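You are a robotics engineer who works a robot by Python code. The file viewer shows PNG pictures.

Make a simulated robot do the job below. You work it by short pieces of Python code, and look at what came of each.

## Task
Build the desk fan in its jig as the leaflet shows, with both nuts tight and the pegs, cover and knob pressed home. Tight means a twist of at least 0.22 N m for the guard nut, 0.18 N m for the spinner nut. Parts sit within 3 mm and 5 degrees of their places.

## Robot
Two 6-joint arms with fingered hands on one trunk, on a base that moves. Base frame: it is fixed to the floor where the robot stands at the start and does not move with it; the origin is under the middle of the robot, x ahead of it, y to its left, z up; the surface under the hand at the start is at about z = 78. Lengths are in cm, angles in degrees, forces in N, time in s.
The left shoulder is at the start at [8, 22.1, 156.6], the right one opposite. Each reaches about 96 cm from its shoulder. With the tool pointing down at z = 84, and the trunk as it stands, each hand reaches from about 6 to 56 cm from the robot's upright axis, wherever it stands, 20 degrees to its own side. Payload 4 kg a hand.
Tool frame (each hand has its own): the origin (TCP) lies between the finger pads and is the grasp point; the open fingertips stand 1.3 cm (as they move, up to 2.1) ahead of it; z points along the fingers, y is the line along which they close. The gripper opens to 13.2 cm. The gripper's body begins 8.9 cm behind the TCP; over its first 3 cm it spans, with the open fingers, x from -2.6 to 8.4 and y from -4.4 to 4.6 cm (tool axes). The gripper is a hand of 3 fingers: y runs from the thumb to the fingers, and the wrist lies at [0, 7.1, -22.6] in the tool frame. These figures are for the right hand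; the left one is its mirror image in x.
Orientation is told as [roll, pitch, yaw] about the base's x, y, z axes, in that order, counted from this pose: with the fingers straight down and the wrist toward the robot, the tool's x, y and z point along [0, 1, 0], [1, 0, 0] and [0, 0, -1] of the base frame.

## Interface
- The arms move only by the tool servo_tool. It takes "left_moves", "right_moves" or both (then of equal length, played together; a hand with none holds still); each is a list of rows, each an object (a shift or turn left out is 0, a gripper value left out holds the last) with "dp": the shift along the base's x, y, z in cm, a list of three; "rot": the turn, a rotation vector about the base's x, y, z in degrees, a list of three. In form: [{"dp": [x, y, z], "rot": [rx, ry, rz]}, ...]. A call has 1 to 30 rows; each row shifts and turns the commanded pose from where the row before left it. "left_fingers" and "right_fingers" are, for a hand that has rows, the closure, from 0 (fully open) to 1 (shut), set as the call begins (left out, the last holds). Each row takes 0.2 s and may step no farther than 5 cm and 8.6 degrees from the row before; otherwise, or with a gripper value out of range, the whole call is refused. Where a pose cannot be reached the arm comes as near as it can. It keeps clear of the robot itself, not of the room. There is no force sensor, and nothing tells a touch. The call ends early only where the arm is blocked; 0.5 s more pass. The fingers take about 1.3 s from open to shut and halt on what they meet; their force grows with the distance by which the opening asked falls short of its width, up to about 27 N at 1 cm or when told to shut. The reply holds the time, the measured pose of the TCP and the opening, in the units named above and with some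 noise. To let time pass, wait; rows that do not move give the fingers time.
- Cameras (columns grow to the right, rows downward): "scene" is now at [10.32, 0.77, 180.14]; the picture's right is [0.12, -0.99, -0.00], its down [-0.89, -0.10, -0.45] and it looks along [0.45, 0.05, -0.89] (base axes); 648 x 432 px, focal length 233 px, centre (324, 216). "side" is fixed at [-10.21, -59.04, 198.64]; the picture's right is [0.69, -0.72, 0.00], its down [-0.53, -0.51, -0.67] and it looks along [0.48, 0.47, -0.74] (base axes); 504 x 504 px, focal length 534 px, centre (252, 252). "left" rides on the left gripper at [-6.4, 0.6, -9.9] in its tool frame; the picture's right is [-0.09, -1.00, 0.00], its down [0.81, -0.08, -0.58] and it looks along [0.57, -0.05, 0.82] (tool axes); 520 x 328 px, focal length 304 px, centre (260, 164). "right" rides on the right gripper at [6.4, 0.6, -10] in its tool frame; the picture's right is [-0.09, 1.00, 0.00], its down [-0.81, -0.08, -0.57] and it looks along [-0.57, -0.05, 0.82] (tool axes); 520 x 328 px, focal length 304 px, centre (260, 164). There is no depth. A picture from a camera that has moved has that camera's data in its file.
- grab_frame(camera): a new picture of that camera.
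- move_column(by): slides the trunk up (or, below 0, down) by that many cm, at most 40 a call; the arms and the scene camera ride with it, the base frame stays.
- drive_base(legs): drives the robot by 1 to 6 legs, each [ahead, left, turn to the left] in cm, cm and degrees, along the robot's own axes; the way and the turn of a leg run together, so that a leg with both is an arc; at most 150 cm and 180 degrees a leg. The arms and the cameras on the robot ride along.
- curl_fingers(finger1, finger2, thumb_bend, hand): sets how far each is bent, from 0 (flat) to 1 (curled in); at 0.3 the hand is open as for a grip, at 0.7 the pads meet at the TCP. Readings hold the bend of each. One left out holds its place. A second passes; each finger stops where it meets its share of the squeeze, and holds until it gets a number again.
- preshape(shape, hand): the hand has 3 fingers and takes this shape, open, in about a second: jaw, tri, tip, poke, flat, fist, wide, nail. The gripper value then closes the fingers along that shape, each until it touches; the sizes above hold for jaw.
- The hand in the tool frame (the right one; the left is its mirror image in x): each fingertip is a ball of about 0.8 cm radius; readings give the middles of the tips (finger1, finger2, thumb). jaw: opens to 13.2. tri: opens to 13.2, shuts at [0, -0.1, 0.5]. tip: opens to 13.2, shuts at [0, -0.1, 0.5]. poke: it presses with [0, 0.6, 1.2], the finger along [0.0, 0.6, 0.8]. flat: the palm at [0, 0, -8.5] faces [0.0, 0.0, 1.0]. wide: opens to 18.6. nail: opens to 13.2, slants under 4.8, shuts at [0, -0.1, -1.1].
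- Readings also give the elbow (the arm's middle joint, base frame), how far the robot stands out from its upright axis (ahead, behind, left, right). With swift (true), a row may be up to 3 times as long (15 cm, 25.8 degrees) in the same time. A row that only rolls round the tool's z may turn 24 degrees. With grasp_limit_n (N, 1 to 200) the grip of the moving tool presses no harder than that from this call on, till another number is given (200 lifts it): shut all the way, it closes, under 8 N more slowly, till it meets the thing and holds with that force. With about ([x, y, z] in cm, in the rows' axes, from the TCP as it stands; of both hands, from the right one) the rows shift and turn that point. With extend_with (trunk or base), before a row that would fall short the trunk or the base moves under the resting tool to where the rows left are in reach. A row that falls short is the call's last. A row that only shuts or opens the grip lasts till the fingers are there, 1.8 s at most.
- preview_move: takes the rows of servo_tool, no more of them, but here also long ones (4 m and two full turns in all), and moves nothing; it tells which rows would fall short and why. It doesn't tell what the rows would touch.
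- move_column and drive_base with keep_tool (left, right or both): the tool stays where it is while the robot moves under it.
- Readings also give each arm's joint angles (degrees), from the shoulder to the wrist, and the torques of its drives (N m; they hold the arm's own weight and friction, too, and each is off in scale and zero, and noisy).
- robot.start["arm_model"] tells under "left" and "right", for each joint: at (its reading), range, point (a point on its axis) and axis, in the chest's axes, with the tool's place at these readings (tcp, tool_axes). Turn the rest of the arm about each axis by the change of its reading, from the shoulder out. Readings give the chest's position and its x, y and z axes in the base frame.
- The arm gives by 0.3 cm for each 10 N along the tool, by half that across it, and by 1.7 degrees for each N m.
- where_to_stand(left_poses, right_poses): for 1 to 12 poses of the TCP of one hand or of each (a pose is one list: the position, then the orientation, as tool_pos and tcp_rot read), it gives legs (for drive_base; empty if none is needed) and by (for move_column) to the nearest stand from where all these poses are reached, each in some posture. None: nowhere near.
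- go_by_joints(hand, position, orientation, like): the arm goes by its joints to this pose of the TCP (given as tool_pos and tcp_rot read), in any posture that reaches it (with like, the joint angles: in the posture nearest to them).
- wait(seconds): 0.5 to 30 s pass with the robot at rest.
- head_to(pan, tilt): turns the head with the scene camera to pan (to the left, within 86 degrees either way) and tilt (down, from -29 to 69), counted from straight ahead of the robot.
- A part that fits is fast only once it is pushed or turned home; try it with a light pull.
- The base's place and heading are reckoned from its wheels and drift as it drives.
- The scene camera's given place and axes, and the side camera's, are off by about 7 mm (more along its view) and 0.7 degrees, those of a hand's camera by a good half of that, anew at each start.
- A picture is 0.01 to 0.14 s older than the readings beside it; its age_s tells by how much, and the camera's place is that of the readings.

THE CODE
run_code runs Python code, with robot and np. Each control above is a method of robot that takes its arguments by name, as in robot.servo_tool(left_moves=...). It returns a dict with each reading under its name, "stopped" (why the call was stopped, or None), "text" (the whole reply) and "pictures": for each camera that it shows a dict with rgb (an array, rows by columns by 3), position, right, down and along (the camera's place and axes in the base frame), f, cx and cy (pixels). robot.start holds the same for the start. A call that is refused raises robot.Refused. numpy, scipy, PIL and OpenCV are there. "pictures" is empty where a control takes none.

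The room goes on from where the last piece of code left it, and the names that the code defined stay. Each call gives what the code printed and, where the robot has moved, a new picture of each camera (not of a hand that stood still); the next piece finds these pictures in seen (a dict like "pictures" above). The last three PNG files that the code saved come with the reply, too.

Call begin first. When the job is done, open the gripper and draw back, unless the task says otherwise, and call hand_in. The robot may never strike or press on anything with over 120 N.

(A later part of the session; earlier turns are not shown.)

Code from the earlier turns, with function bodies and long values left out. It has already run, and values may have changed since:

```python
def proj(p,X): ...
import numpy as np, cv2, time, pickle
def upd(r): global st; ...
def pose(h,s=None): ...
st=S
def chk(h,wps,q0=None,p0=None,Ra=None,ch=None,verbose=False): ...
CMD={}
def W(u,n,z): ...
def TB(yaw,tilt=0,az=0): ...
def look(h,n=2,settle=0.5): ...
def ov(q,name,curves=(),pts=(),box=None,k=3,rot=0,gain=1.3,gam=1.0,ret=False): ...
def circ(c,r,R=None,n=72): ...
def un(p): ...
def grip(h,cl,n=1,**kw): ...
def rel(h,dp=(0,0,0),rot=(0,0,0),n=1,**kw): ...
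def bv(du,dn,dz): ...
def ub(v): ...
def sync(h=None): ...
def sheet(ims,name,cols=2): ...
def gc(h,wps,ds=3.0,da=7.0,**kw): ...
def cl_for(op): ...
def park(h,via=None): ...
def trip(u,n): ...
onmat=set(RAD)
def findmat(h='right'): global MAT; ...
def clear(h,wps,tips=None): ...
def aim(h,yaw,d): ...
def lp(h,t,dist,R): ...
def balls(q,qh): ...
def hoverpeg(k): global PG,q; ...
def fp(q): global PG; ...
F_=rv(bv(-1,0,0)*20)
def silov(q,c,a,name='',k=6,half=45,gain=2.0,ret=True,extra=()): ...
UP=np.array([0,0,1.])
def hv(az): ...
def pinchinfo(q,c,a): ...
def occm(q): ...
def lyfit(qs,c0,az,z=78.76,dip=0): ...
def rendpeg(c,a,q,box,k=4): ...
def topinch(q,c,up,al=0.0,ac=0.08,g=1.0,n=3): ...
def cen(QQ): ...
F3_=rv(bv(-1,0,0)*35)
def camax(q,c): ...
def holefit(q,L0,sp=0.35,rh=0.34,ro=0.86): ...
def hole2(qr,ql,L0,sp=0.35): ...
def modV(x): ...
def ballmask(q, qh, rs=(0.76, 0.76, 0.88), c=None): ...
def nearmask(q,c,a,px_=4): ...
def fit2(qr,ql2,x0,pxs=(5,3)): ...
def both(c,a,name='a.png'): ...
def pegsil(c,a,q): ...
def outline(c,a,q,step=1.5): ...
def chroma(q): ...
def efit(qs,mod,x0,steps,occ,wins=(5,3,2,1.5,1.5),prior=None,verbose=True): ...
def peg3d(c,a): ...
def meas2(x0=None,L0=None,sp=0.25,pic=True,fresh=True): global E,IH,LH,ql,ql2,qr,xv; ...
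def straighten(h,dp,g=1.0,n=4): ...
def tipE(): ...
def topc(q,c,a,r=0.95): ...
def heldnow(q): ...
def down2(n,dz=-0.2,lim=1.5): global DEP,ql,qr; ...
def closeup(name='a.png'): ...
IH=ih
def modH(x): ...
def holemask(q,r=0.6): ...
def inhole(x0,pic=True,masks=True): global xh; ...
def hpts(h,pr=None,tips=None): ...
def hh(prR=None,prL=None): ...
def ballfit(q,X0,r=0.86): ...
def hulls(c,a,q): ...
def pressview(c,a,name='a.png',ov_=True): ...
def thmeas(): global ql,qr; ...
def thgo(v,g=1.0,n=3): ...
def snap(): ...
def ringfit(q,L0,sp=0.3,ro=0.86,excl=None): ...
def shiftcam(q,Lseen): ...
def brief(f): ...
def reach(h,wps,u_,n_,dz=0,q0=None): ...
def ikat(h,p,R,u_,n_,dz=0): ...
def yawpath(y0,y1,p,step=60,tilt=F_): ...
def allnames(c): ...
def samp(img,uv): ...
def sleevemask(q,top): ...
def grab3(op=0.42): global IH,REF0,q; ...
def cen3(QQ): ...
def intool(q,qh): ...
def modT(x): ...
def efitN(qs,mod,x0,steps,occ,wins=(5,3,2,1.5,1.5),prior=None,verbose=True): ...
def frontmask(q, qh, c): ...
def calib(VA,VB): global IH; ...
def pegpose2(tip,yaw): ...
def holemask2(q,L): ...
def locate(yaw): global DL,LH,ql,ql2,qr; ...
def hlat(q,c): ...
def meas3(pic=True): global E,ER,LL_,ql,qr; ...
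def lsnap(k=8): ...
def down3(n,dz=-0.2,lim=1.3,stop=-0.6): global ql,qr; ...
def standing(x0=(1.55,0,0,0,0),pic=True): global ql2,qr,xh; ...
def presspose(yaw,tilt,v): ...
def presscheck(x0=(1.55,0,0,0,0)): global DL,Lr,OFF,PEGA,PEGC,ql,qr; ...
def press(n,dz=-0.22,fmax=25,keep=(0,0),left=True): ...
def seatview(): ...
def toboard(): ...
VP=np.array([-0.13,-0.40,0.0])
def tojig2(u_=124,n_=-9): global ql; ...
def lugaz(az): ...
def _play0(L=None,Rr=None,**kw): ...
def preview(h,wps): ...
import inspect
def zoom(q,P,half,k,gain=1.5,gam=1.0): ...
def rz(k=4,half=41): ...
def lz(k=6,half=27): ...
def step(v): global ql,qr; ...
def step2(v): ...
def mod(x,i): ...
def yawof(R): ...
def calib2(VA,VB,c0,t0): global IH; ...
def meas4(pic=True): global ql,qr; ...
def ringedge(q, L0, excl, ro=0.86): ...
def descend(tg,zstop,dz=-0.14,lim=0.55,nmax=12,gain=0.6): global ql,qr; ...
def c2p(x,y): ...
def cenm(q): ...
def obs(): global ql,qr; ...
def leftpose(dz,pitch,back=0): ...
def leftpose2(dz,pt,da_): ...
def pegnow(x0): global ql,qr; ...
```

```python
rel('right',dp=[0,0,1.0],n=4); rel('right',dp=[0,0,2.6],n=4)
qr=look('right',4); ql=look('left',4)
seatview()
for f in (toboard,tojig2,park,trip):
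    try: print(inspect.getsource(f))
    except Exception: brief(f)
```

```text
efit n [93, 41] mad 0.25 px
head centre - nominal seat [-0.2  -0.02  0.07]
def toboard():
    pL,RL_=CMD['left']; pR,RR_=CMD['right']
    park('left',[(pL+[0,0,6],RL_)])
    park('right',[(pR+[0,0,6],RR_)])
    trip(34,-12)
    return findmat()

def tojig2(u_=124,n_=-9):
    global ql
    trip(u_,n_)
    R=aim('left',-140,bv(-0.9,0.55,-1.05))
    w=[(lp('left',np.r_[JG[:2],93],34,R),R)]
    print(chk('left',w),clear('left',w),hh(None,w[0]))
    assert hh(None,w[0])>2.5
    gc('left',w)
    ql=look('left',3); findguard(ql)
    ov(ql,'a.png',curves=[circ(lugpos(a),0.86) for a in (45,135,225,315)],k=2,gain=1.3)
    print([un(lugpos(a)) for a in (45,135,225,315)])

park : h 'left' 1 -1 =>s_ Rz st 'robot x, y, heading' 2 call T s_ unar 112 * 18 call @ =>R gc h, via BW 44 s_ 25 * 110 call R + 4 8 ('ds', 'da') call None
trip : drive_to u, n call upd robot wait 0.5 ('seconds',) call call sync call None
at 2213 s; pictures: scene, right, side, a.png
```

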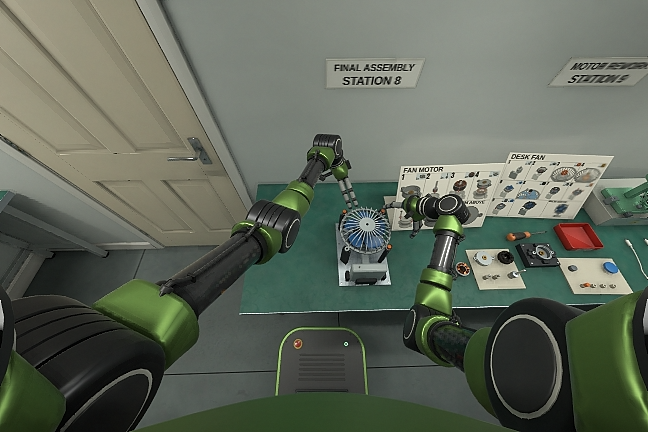

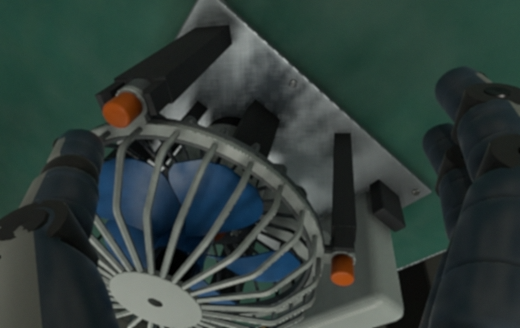

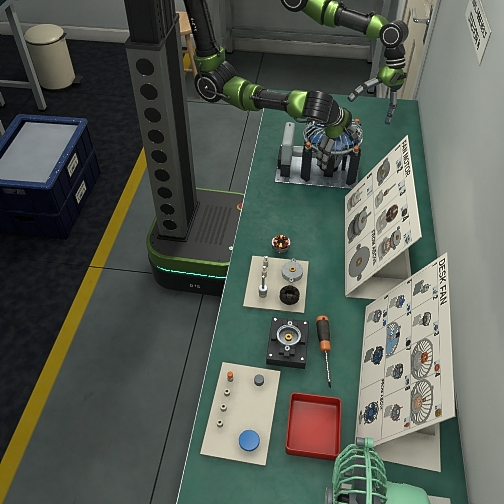

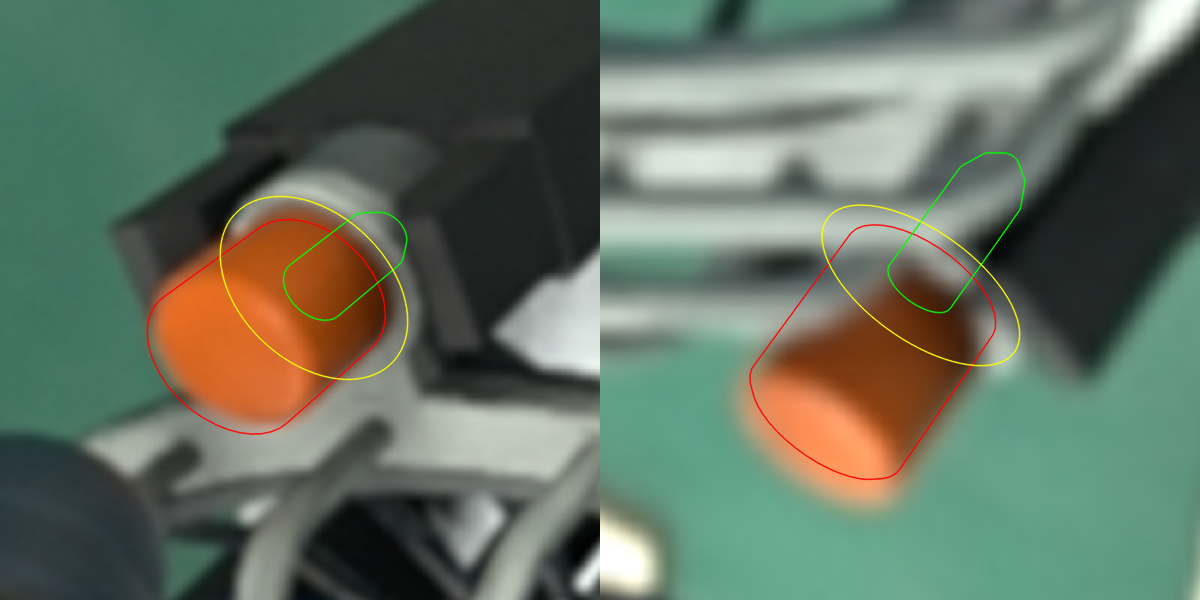

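```python
rel('right',dp=[0,0,6],n=3)
grip('right',cl_for(3.0),5)
pL,RL_=CMD['left']
park('left',[(pL+[0,0,6],RL_)])
P_=W(94,33,103)
wps=[(P_,TB(-115)),(P_,F_@TB(-90)),(P_,F3_@TB(-40)),(P_,F3_@TB(0)),(P_,F3_@TB(40)),(P_,F_@TB(75)),(P_,TB(112))]
preview('right',wps); print(chk('right',wps),clear('right',wps))
```

```text
grip 0.773 open 3.09 [[1.19, 2.34, 0.61], [-1.22, 2.32, 0.49], [0.0, -2.33, 0.47]] [0.61, 0.61, 0.61]
right hand would fall short: row 3, 4, 5, 6, 7 (row 3: joint 5 at its end (1 is at the shoulder); short by 0.1 cm and 51.0 degrees; another posture of the arm reaches the last pose; with extend_with the robot looks for a place from which the rows are in reach)
right fingertips at the last pose, as now bent (base frame): [[95.5, 31.8, 102.6], [97.5, 30.5, 102.6], [94.0, 27.2, 102.7]]
(np.float64(2.23), np.float64(0.0), array([   5.,   -4.,    0.,  123.,  -35.,  -95., -129.])) 3.8
at 2221 s; pictures: scene, right, left, side
```

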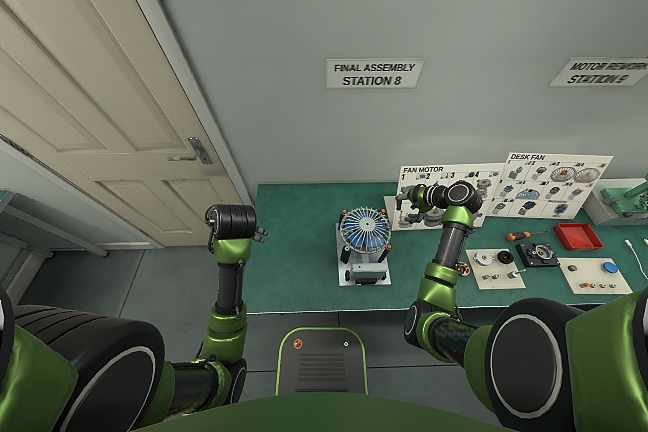

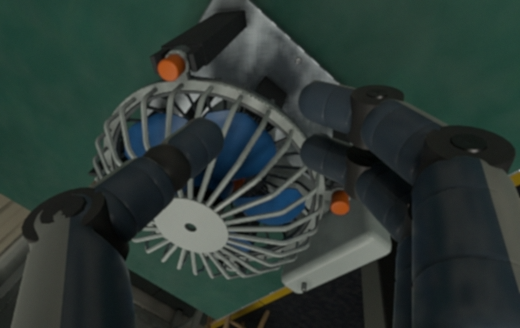

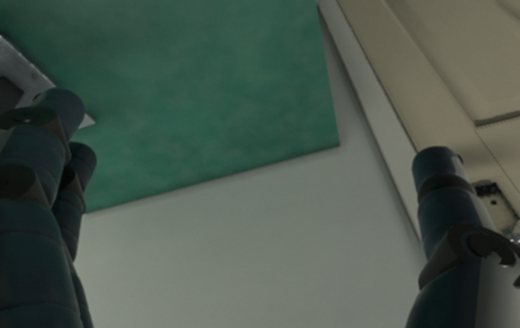

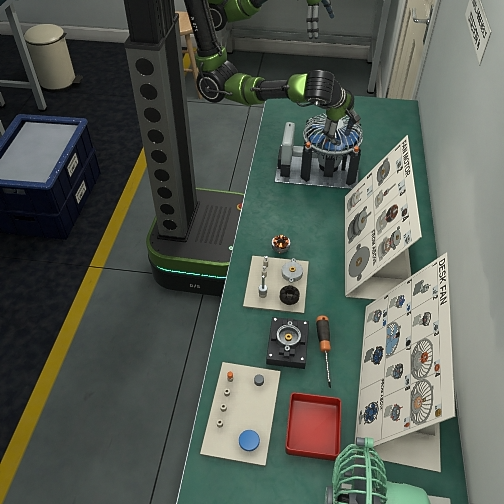

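```python
upd(robot.move_column(by=8)); upd(robot.wait(seconds=0.5)); sync()
print(st['chest position'],un(pose('right')[0]))
P_=W(94,33,102)
wps=[(P_,TB(-115)),(P_,F_@TB(-90)),(P_,F3_@TB(-40)),(P_,F3_@TB(0)),(P_,F3_@TB(40)),(P_,F_@TB(75)),(P_,TB(112))]
preview('right',wps); print(chk('right',wps),clear('right',wps))
```

```text
[96.34, 82.39, 158.46] [ 96.11  45.15 109.16]
every row is in reach
right fingertips at the last pose, as now bent (base frame): [[95.3, 31.7, 101.5], [97.4, 30.4, 101.5], [93.9, 27.1, 101.6]]
(np.float64(0.0), np.float64(4.9), array([   6.,   -8.,    0.,  110.,  -35.,  -82., -120.])) 6.1
at 2223 s; pictures: scene, right, left, side
```

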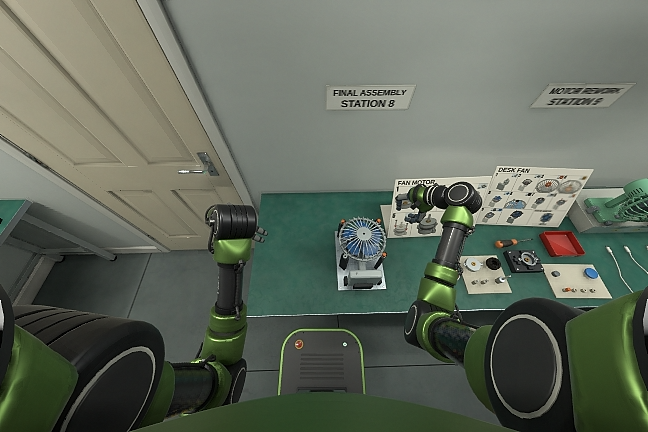

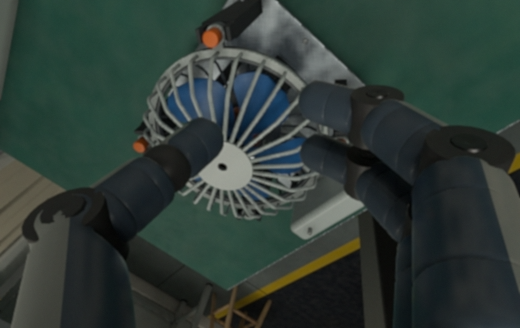

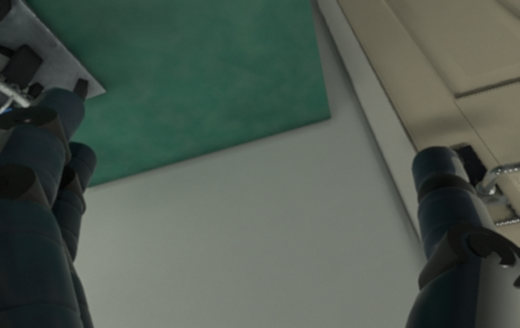

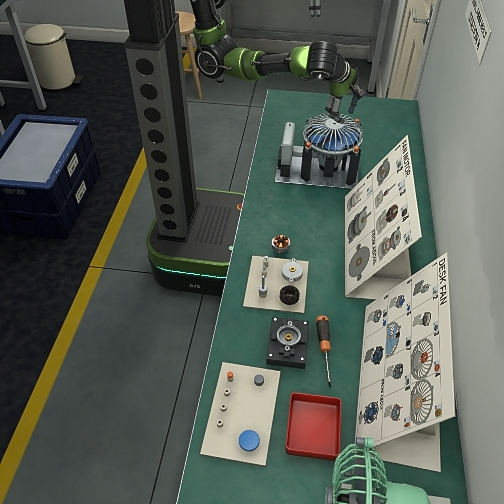

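```python
gc('right',wps,ds=3,da=7)
park('right',[(P_+[0,0,6],TB(112))])
park('left',[])
trip(34,-12)
q=findmat()
print(onmat)
```

```text
base u,n [ 32.15 -11.37] -53.5
n [82] mad 0.12 mat [14.24 28.23 78.94] 34.68
{'knob', 'peg4', 'cover'}
at 2244 s; pictures: scene, right, left, side
```

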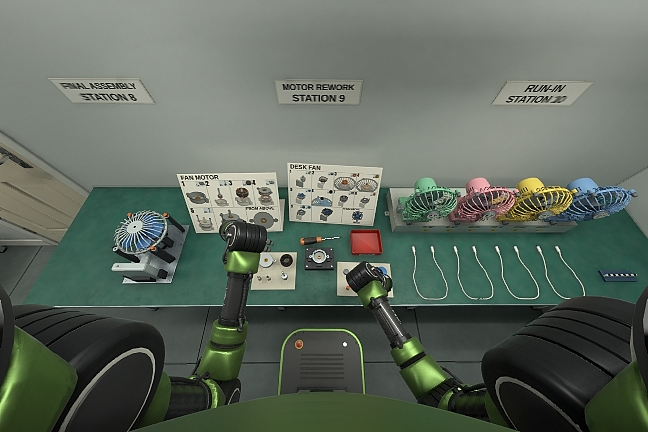

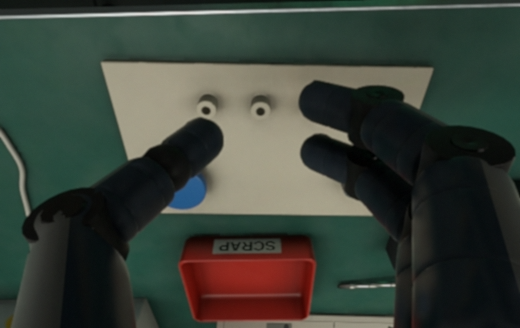

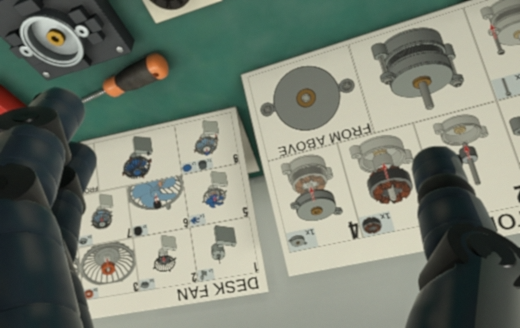

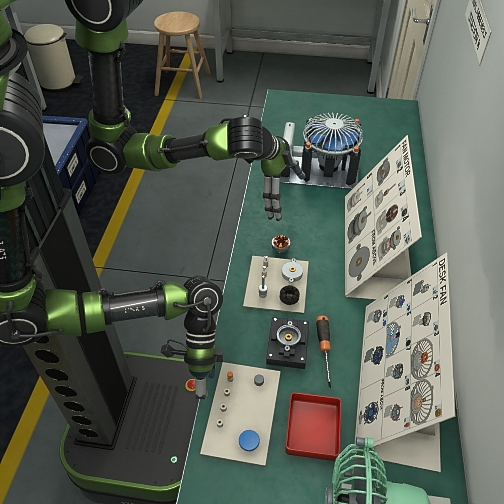

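```python
hoverpeg('peg4')
print(un(PG), ub(q['tR'].T@(PG-q['tp'])) if False else np.round(q['tR'].T@(PG-q['tp']),2),VP)
sheet([silov(q,PG-[0,0,0.7],-UP,half=60,k=5,extra=balls(q,q),gain=1.5)],'a.png',1)
```

```text
grip 0.856 open 1.67 [[1.18, 1.67, 0.56], [-1.2, 1.65, 0.64], [-0.02, -1.8, 0.47]] [0.64, 0.64, 0.65]
n [35] mad 0.18 [21.92 23.86 81.62] in hand [-0.08 -0.33 -3.22] [-0.2   0.04 -0.08  0.18 -0.14  0.  ]
n [36] mad 0.13 [21.98 23.87 81.67] in hand [-0.05 -0.31 -1.64] [ 0.06  0.07 -0.09  0.05  0.03  0.01]
[21.98 23.87 81.67] [-0.05  0.31  1.64] [-0.13 -0.4   0.  ]
at 2250 s; pictures: scene, right, side, a.png
```

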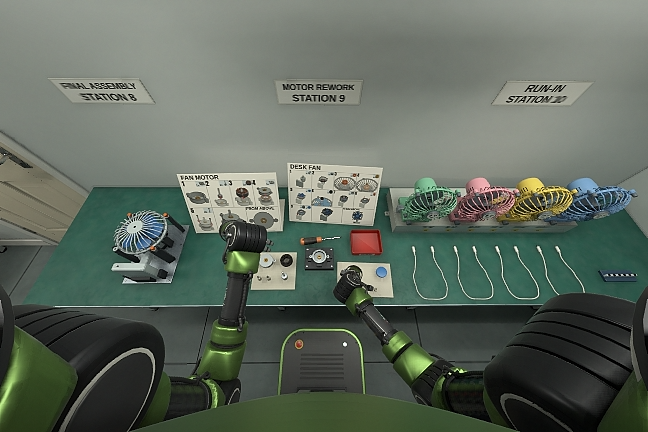

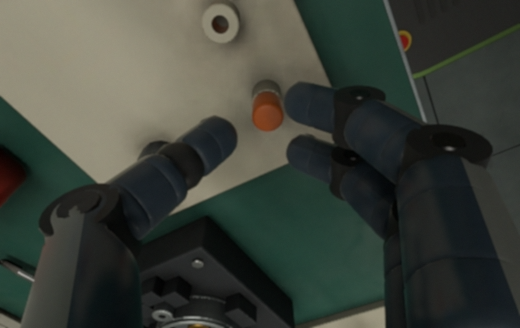

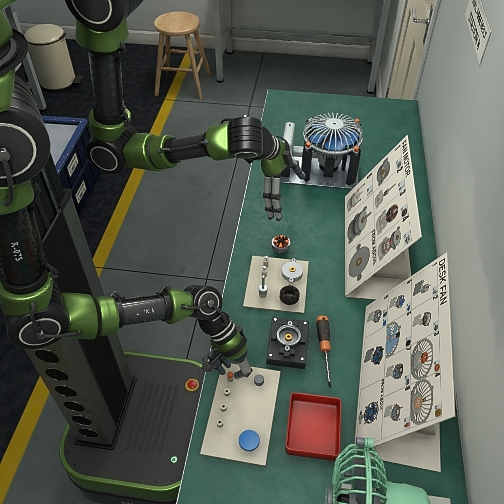

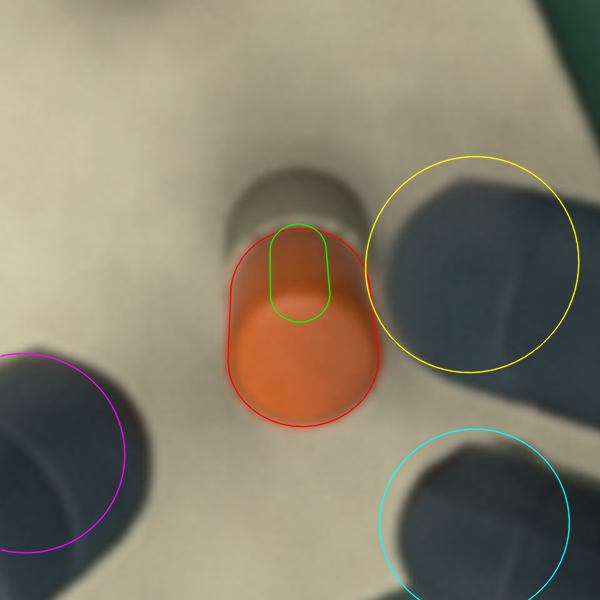

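```python
grab3()
```

```text
n [40] mad 0.19 [21.92 23.77 81.72] in hand [-0.03 -0.32 -0.04] [0.04 0.   0.04 0.05 0.03 0.01]
n [36] mad 0.12 [21.94 23.79 81.77] in hand [-0.12 -0.46 -0.02] [0.07 0.06 0.02 0.05 0.03 0.01]
grip 0.968 open 0.74 [[1.24, 1.0, 0.44], [-1.14, 1.06, 0.51], [-0.01, -1.01, 0.37]] [0.69, 0.69, 0.67]
[[1.24, 1.0, 0.44], [-1.14, 1.06, 0.51], [-0.01, -1.01, 0.37]] 0.74
at 2256 s; pictures: scene, right, side, a.png
```

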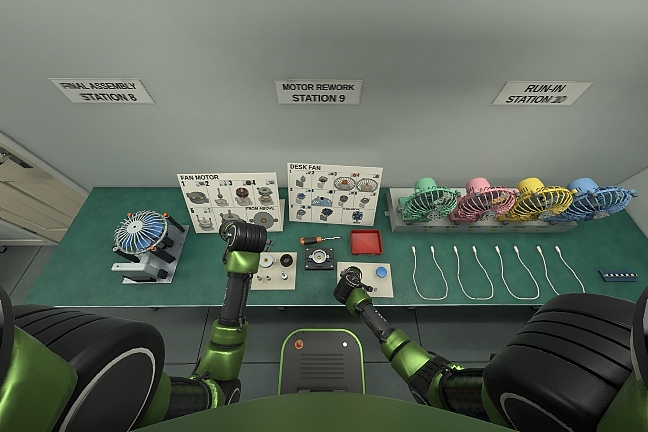

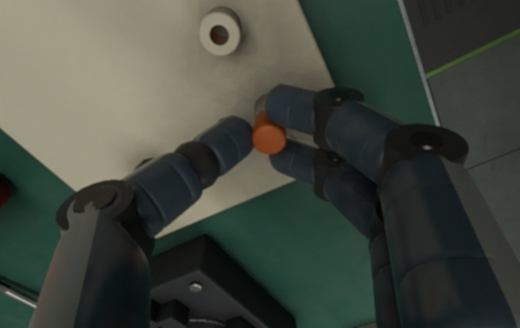

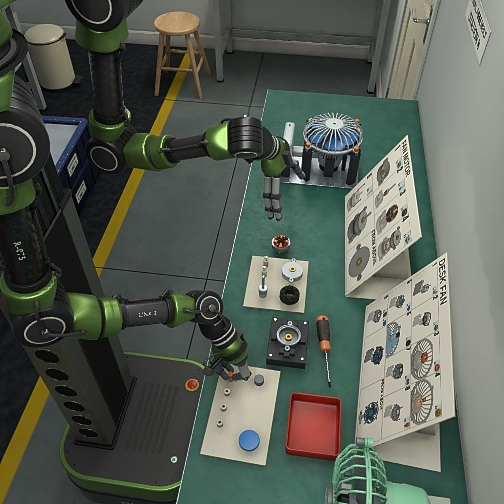

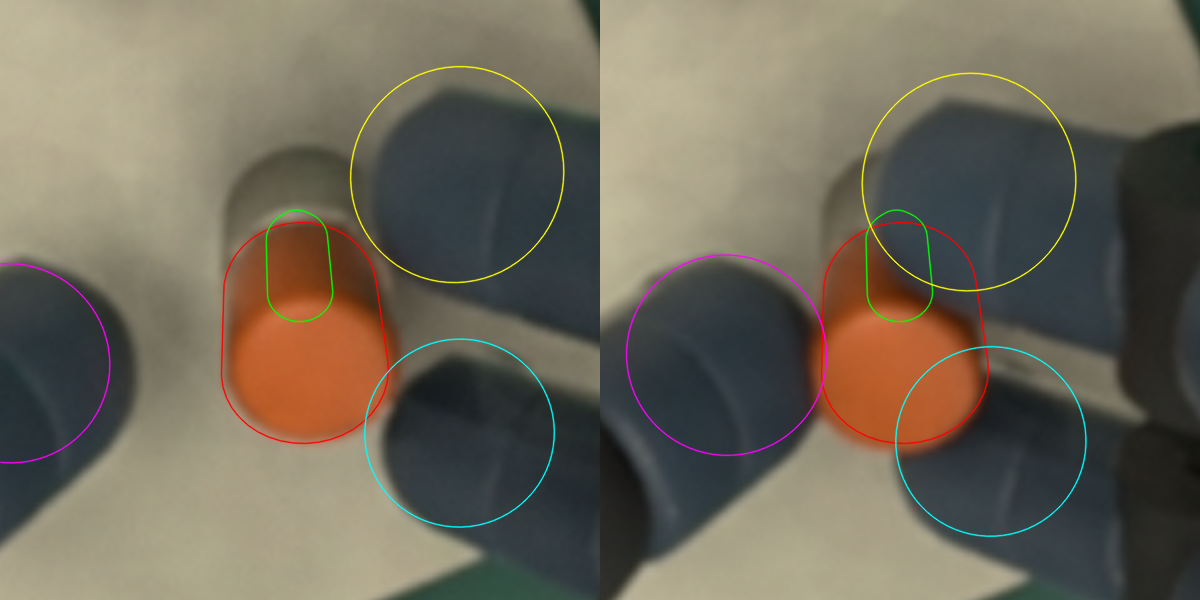

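```python
qr=look('right',2); print(cenm(qr),np.round(qr['tips'],2))
for dz in (0.6,0.8,0.8):
    rel('right',dp=[0,0,dz],n=3); qr=look('right',2); print(cenm(qr),np.round(qr['tips'][:,1],2),st['right_opening'])
upd(robot.wait(seconds=2)); qr=look('right',2); print(cenm(qr),np.round(qr['tips'][:,1],2),st['right_opening'])
sheet([zoom(qr,qr['tp']+qr['tR']@[-0.13,0.35,0.6],55,6,1.6)],'a.png',1)
```

```text
[ 267.74  135.43 1065.91] [[ 1.24  1.    0.44]
 [-1.14  1.06  0.51]
 [-0.01 -1.01  0.37]]
[ 267.68  135.65 1047.43] [ 1.    1.06 -1.01] 0.74
[ 266.22  135.33 1059.98] [ 1.    1.06 -1.13] 0.6
[ 265.93  135.4  1049.58] [ 0.95  0.99 -1.13] 0.59
[ 266.29  135.25 1074.66] [ 1.07  0.99 -1.22] 0.68
at 2264 s; pictures: scene, right, side, a.png
```

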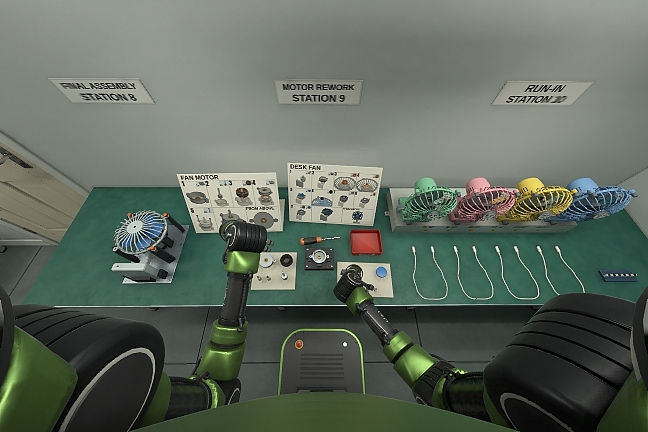

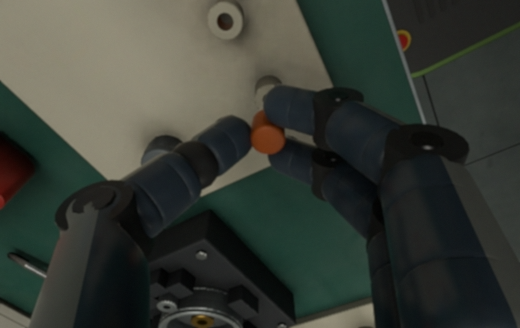

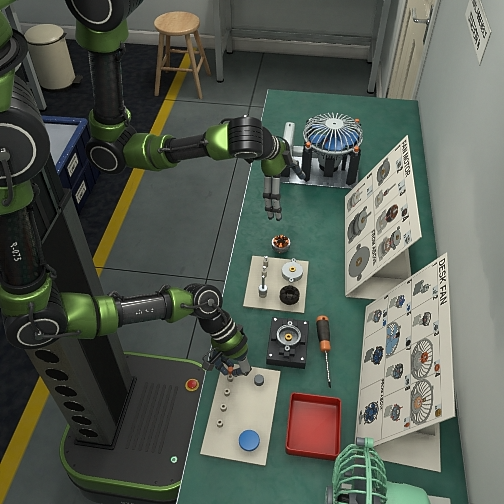

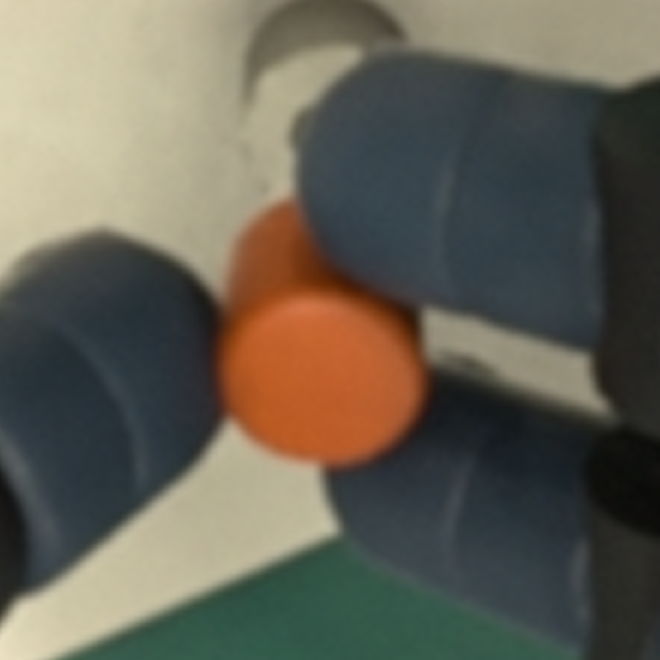

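```python
onmat.discard('peg4')
p,R=CMD['right']
park('right',[(p+[0,0,12],R)])
qr=look('right',2); print(cenm(qr))
tojig2(113,-10)
qr=look('right',2); print(cenm(qr))
```

```text
[267.31 135.91 742.36]
base u,n [111.39 -10.07] -53.4
(np.float64(0.0), np.float64(20.2), array([ -18.,   -7.,    0.,  121.,  -20.,  -86., -128.])) 11.9 19.1
n [831] mad 0.22 guard [109.14  43.26  92.  ] -8.414742128735234
[array([116.92,  50.96,  92.25]), array([116.84,  35.48,  92.25]), array([101.36,  35.55,  92.25]), array([101.44,  51.04,  92.25])]
[268.92 136.63 951.77]
at 2275 s; pictures: scene, right, left, side, a.png
```

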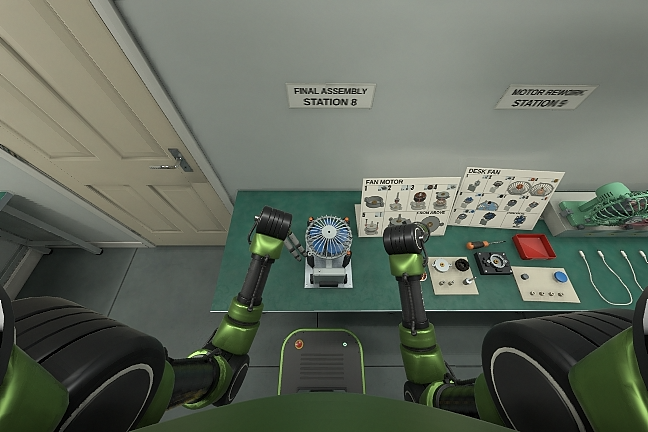

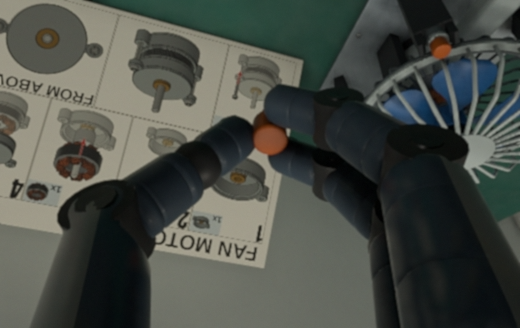

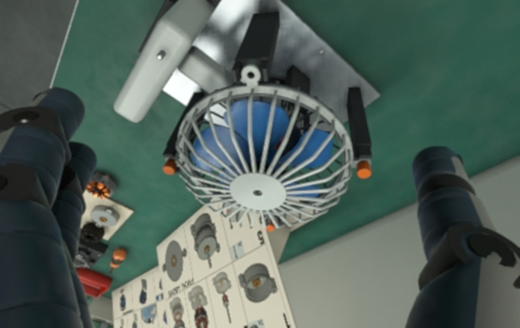

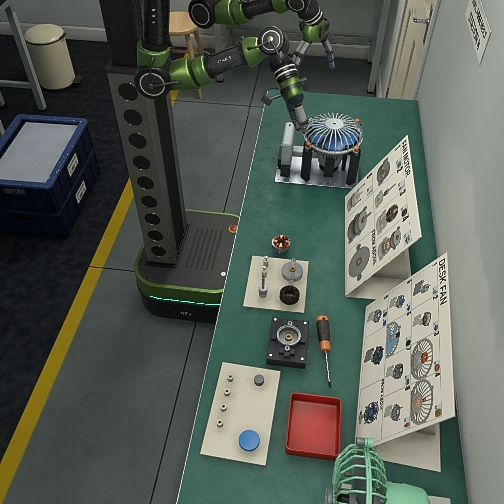

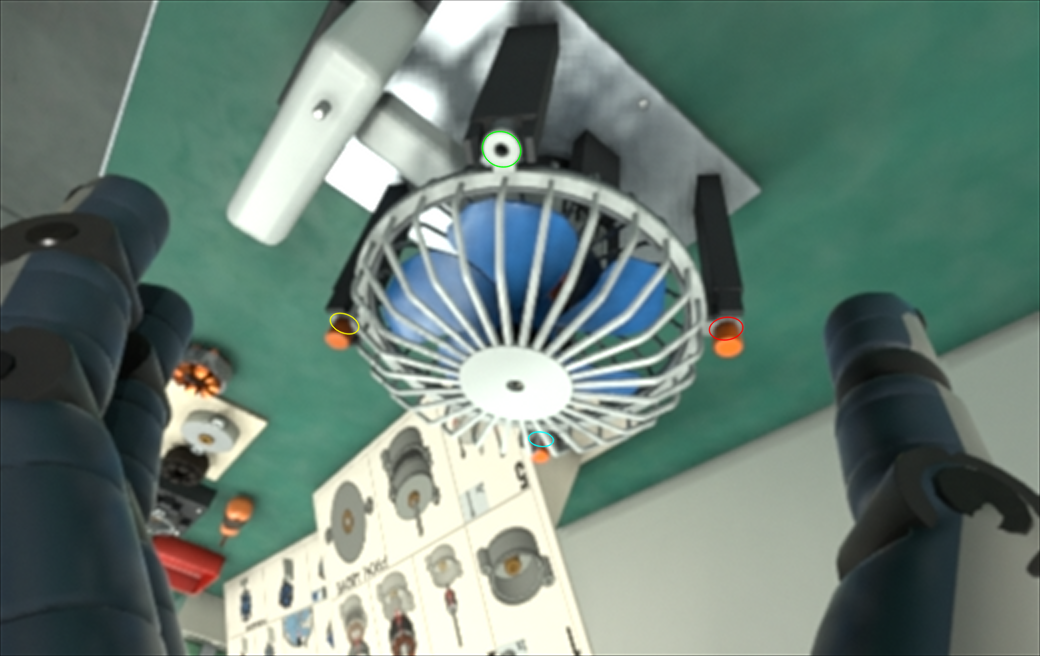

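```python
LA=315; LH=lugaz(315); print(un(LH))
Rl=aim('left',-155,hv(172)*np.cos(.45)-UP*np.sin(.45)); pl2=lp('left',LH+[0,0,1.0],25.5,Rl)
print('left',un(pl2),chk('left',[(pl2,Rl)]),clear('left',[(pl2,Rl)]))
pa=LH+hv(315)*1.5+[0,0,5.5]
for y in (105,140,175,195,205,215):
    w=[(pa+[0,0,8],TB(112)),(pa+[0,0,8],TB(min(y,160))),(pa,TB(y)),(LH+[0,0,2],TB(y))]
    print(y,chk('right',w),'hh',hh((pa,TB(y)),(pl2,Rl)))
```

```text
[116.84  35.48  92.25]
left [129.22  33.67  98.85] (np.float64(0.19), np.float64(0.0), array([  11.,  -10.,    0.,  104.,   25.,  -64., -172.])) 9.0
105 (np.float64(1.7), np.float64(0.0), array([ -44.,   19.,    0.,   64.,  -35., -103.,  -63.])) hh 3.4
140 (np.float64(0.41), np.float64(0.0), array([-45.,  12.,   0.,  75., -40., -84., -92.])) hh 5.1
175 (np.float64(0.41), np.float64(0.0), array([ -42.,    6.,    0.,   83.,  -32.,  -63., -124.])) hh 5.8
195 (np.float64(0.41), np.float64(0.0), array([ -40.,    3.,    0.,   86.,  -20.,  -54., -148.])) hh 7.1
205 (np.float64(0.41), np.float64(0.0), array([ -38.,    3.,    0.,   86.,  -11.,  -50., -163.])) hh 7.8
215 (np.float64(0.96), np.float64(0.0), array([ -38.,    2.,    0.,   87.,   -6.,  -49., -172.])) hh 7.9
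at 2275 s; pictures: none, as the robot has not moved
```

```python
Rl=aim('left',-145,hv(172)*np.cos(.45)-UP*np.sin(.45)); pl2=lp('left',LH+[0,0,1.0],25.5,Rl)
print('left',un(pl2),chk('left',[(pl2+[0,0,5],Rl),(pl2,Rl)]),clear('left',[(pl2+[0,0,5],Rl),(pl2,Rl)]))
p,R=CMD['right']
w=[(p,TB(150)),(pa+[0,0,6],TB(160)),(pa,TB(160)),(pa,TB(120))]
print(chk('right',w),clear('right',w),[hh(P,(pl2,Rl)) for P in w]); 
gc('left',[(pl2+[0,0,5],Rl),(pl2,Rl)])
preview('right',w)
```

```text
left [129.21  33.63  98.86] (np.float64(0.0), np.float64(5.4), array([  11.,   -8.,    0.,  102.,   22.,  -69., -167.])) 9.0
(np.float64(0.0), np.float64(13.3), array([ -46.,   15.,    0.,   76.,  -39., -102.,  -78.])) 0.5 [37.2, 6.8, 4.7, 3.7]
every row is in reach
right fingertips at the last pose, as now bent (base frame): [[114.6, 43.5, 97.3], [116.8, 42.4, 97.3], [114.9, 41.1, 97.5]]
at 2276 s; pictures: scene, left, side
```

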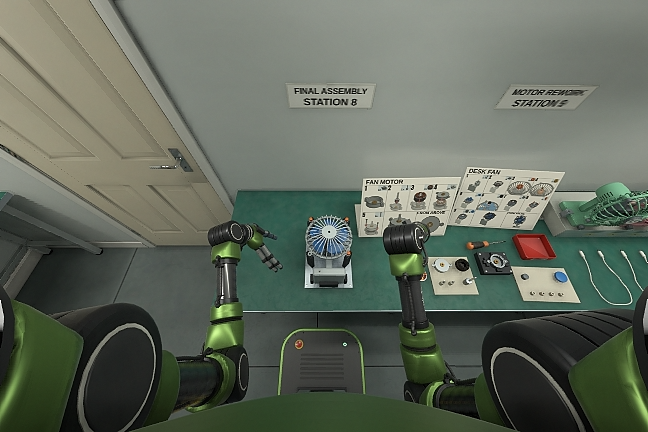

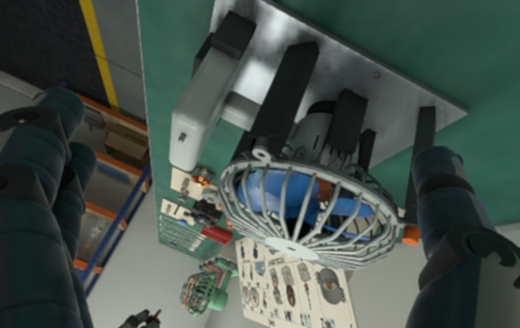

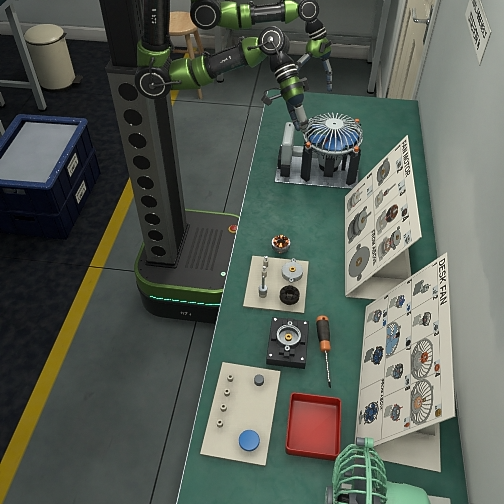

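```python
gc('right',w,ds=2.5,da=6)
VB=(look('right',4),look('left',4))
gc('right',[(pa,TB(165)),(pa,TB(202))],ds=1.0,da=5)
VA=(look('right',4),look('left',4))
print(cenm(VA[0]),cenm(VB[0]))
calib2(VA,VB,[-0.15,0.33,0.7],[0.0,0.0]); print(IH)
```

```text
[268.56 136.18 991.25] [ 267.68  135.99 1060.82]
efit n [64, 45, 37] mad 0.22 px
[-0.2   0.36  0.67  0.09 -0.    0.03 -0.05 -0.11 -0.09]
(array([-0.2 ,  0.36,  0.67]), array([ 0.09, -0.  ,  1.  ]))
at 2289 s; pictures: scene, right, side, a.png
```

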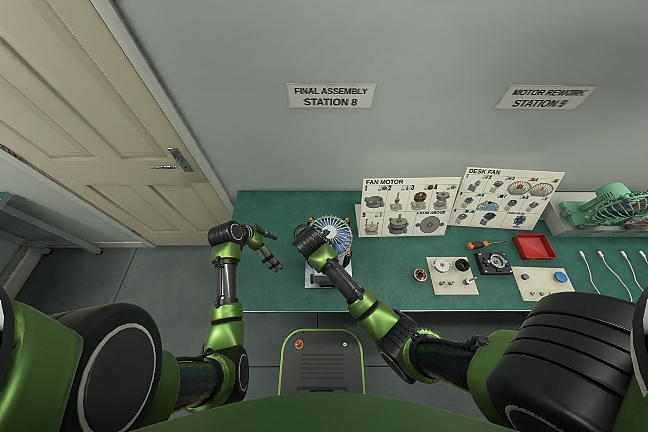

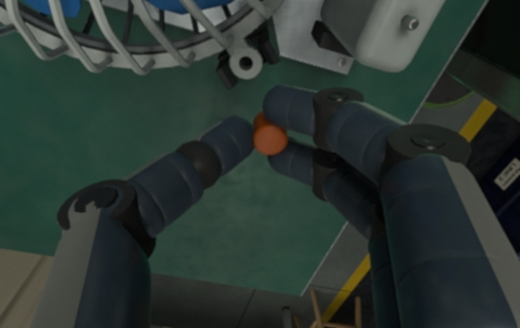

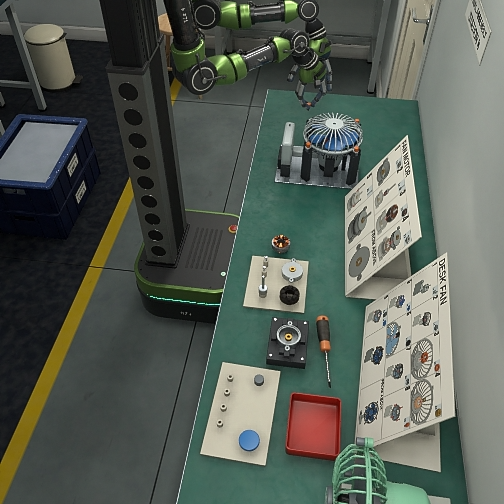

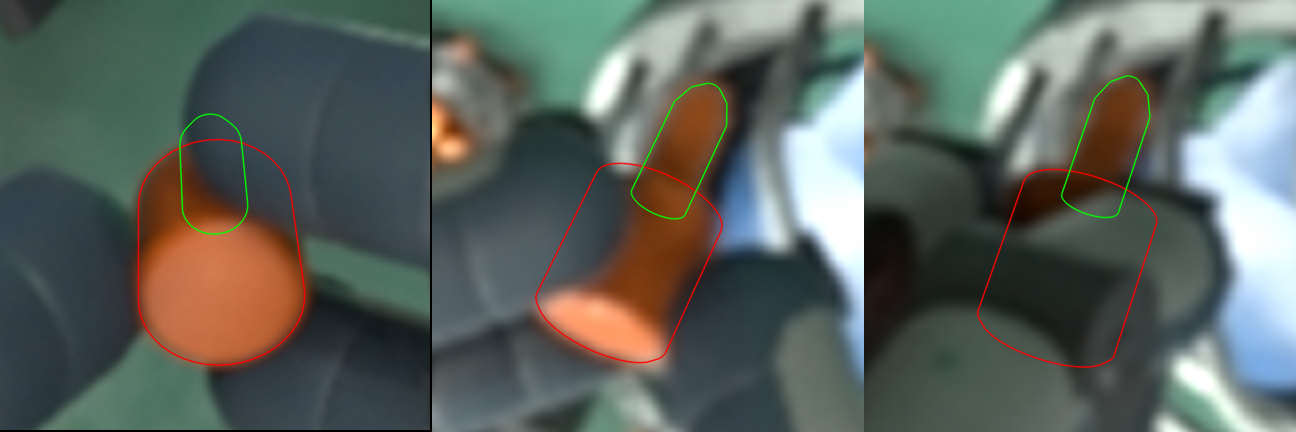

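```python
YAW=202
gc('right',[pegpose2(LH+[0,0,3.6],YAW)],ds=1.0,da=3)
qr=look('right',4); ql=look('left',4)
LH0=LH.copy()
LH,ql2=hole2(qr,ql,LH,0.45); DL=np.asarray(ql['position'])-np.asarray(ql2['position']); print('DL',ub(DL),'LH change',ub(LH-LH0))
sheet([ov(q_,'',curves=[circ(LH,0.86),circ(LH,0.34)],box=tuple(np.r_[proj(q_,LH)-25,proj(q_,LH)+25].astype(int)),k=9,gain=1.3,ret=True) for q_ in (qr,ql2)],'b.png',2)
```

```text
hole [116.92  35.45  92.28] scores 0.60 0.38 miss 0.03
DL [ 0.    0.03 -0.  ] LH change [ 0.08 -0.03  0.04]
at 2291 s; pictures: scene, right, side, b.png
```

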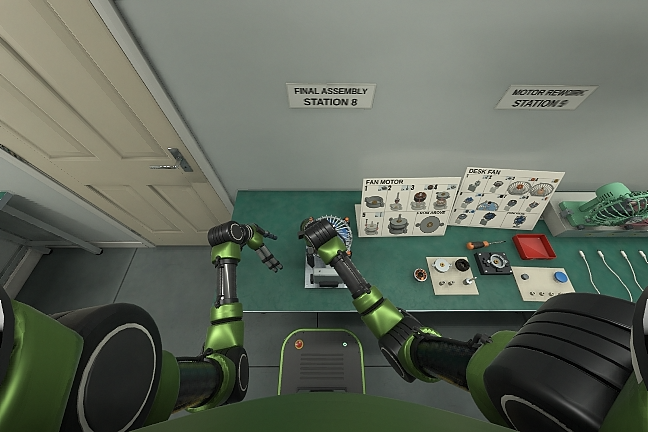

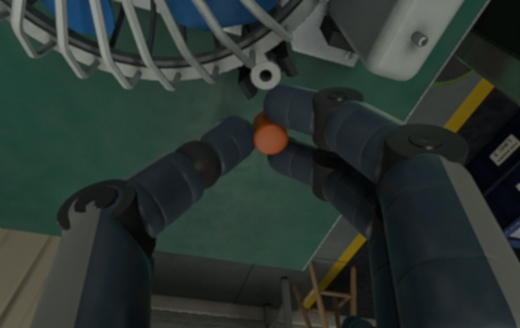

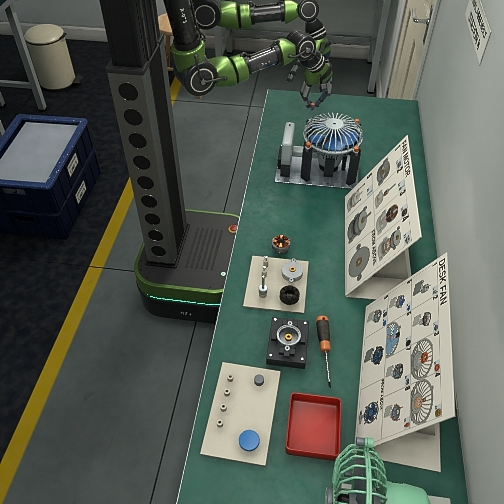

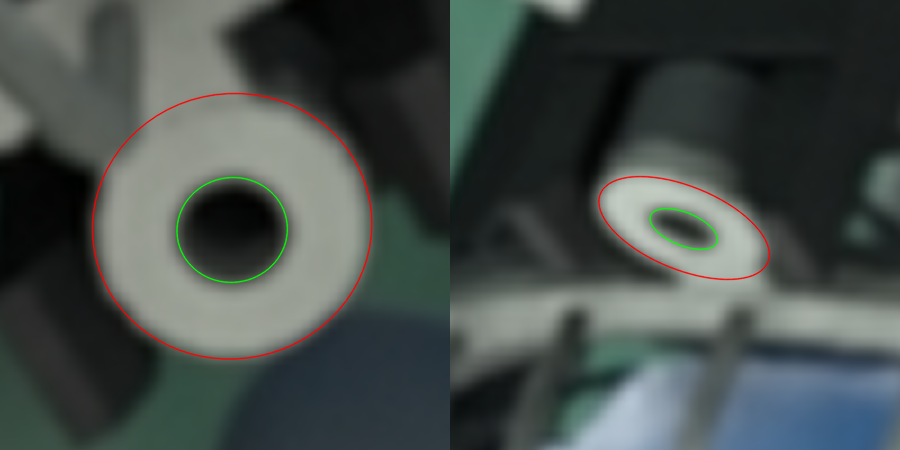

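```python
REF0=topc(qr,*heldnow(qr))
rel('right',dp=-tipE()+[0,0,0.8],n=8)
meas4()
```

```text
tipE [ 0.14 -0.07  0.81] left lat -0.06 left z 0.82 hole [ 0.   -0.02 -0.01] 0.40 peg fit [-0.03 -0.01] shift [ 0.04 -0.04]
at 2294 s; pictures: scene, right, side, a.png
```

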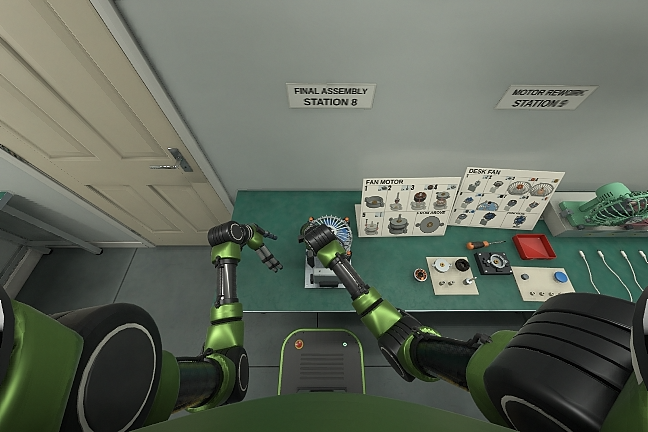

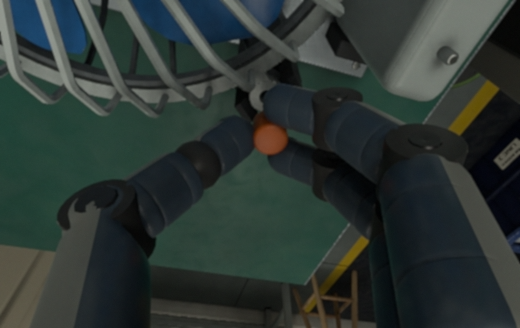

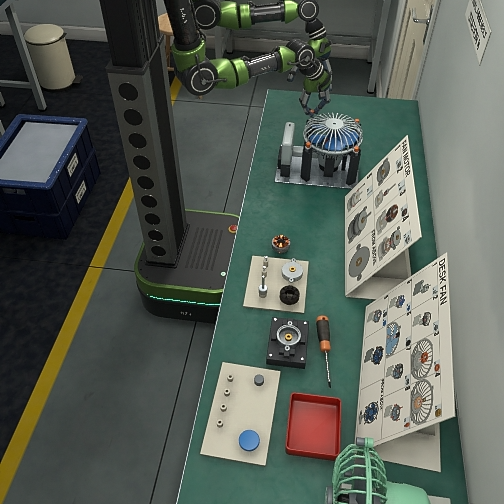

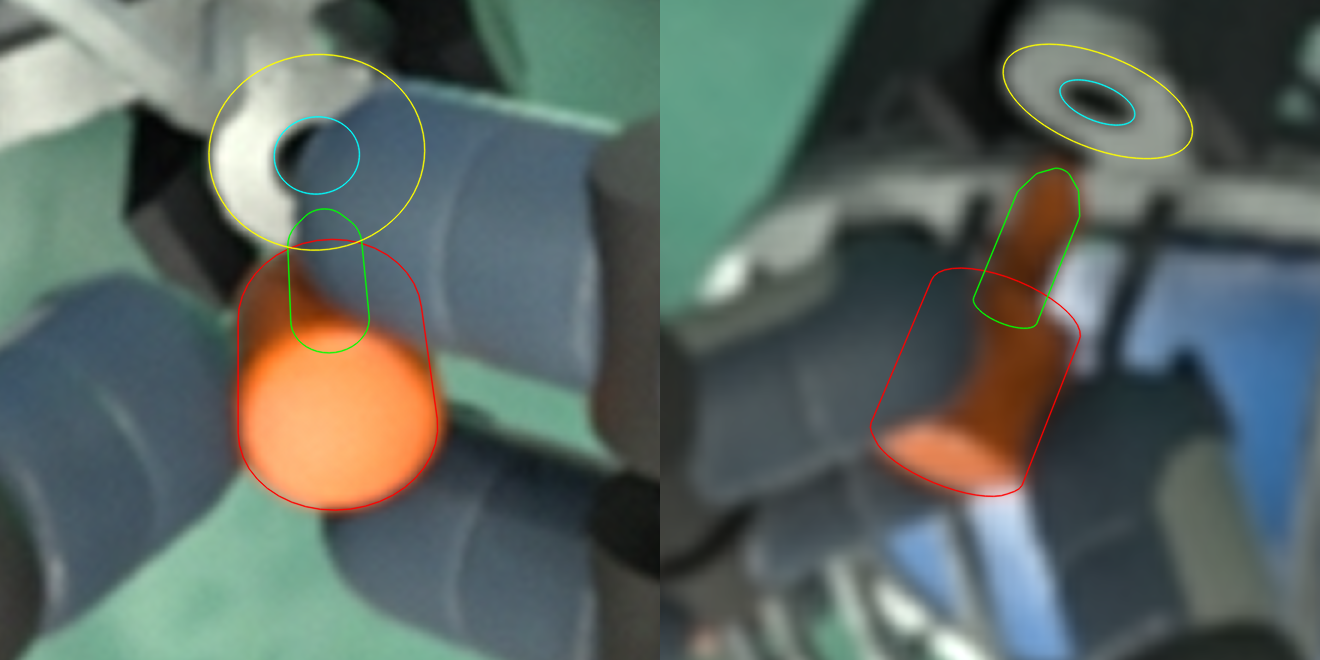

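```python
descend((0.0,0.0),0.2,dz=-0.13,gain=0.7)
meas4()
```

```text
tipE [-0.16 -0.07  0.63] shift [0.02 0.03]
tipE [-0.09  0.08  0.6 ] shift [-0.21  0.64]
contact
tipE [-0.09  0.08  0.59] left lat -0.01 left z 0.59 hole [ 0.   -0.02 -0.01] 0.36 peg fit [-0.09 -0.05] shift [-0.79  0.34]
at 2298 s; pictures: scene, side, a.png
```

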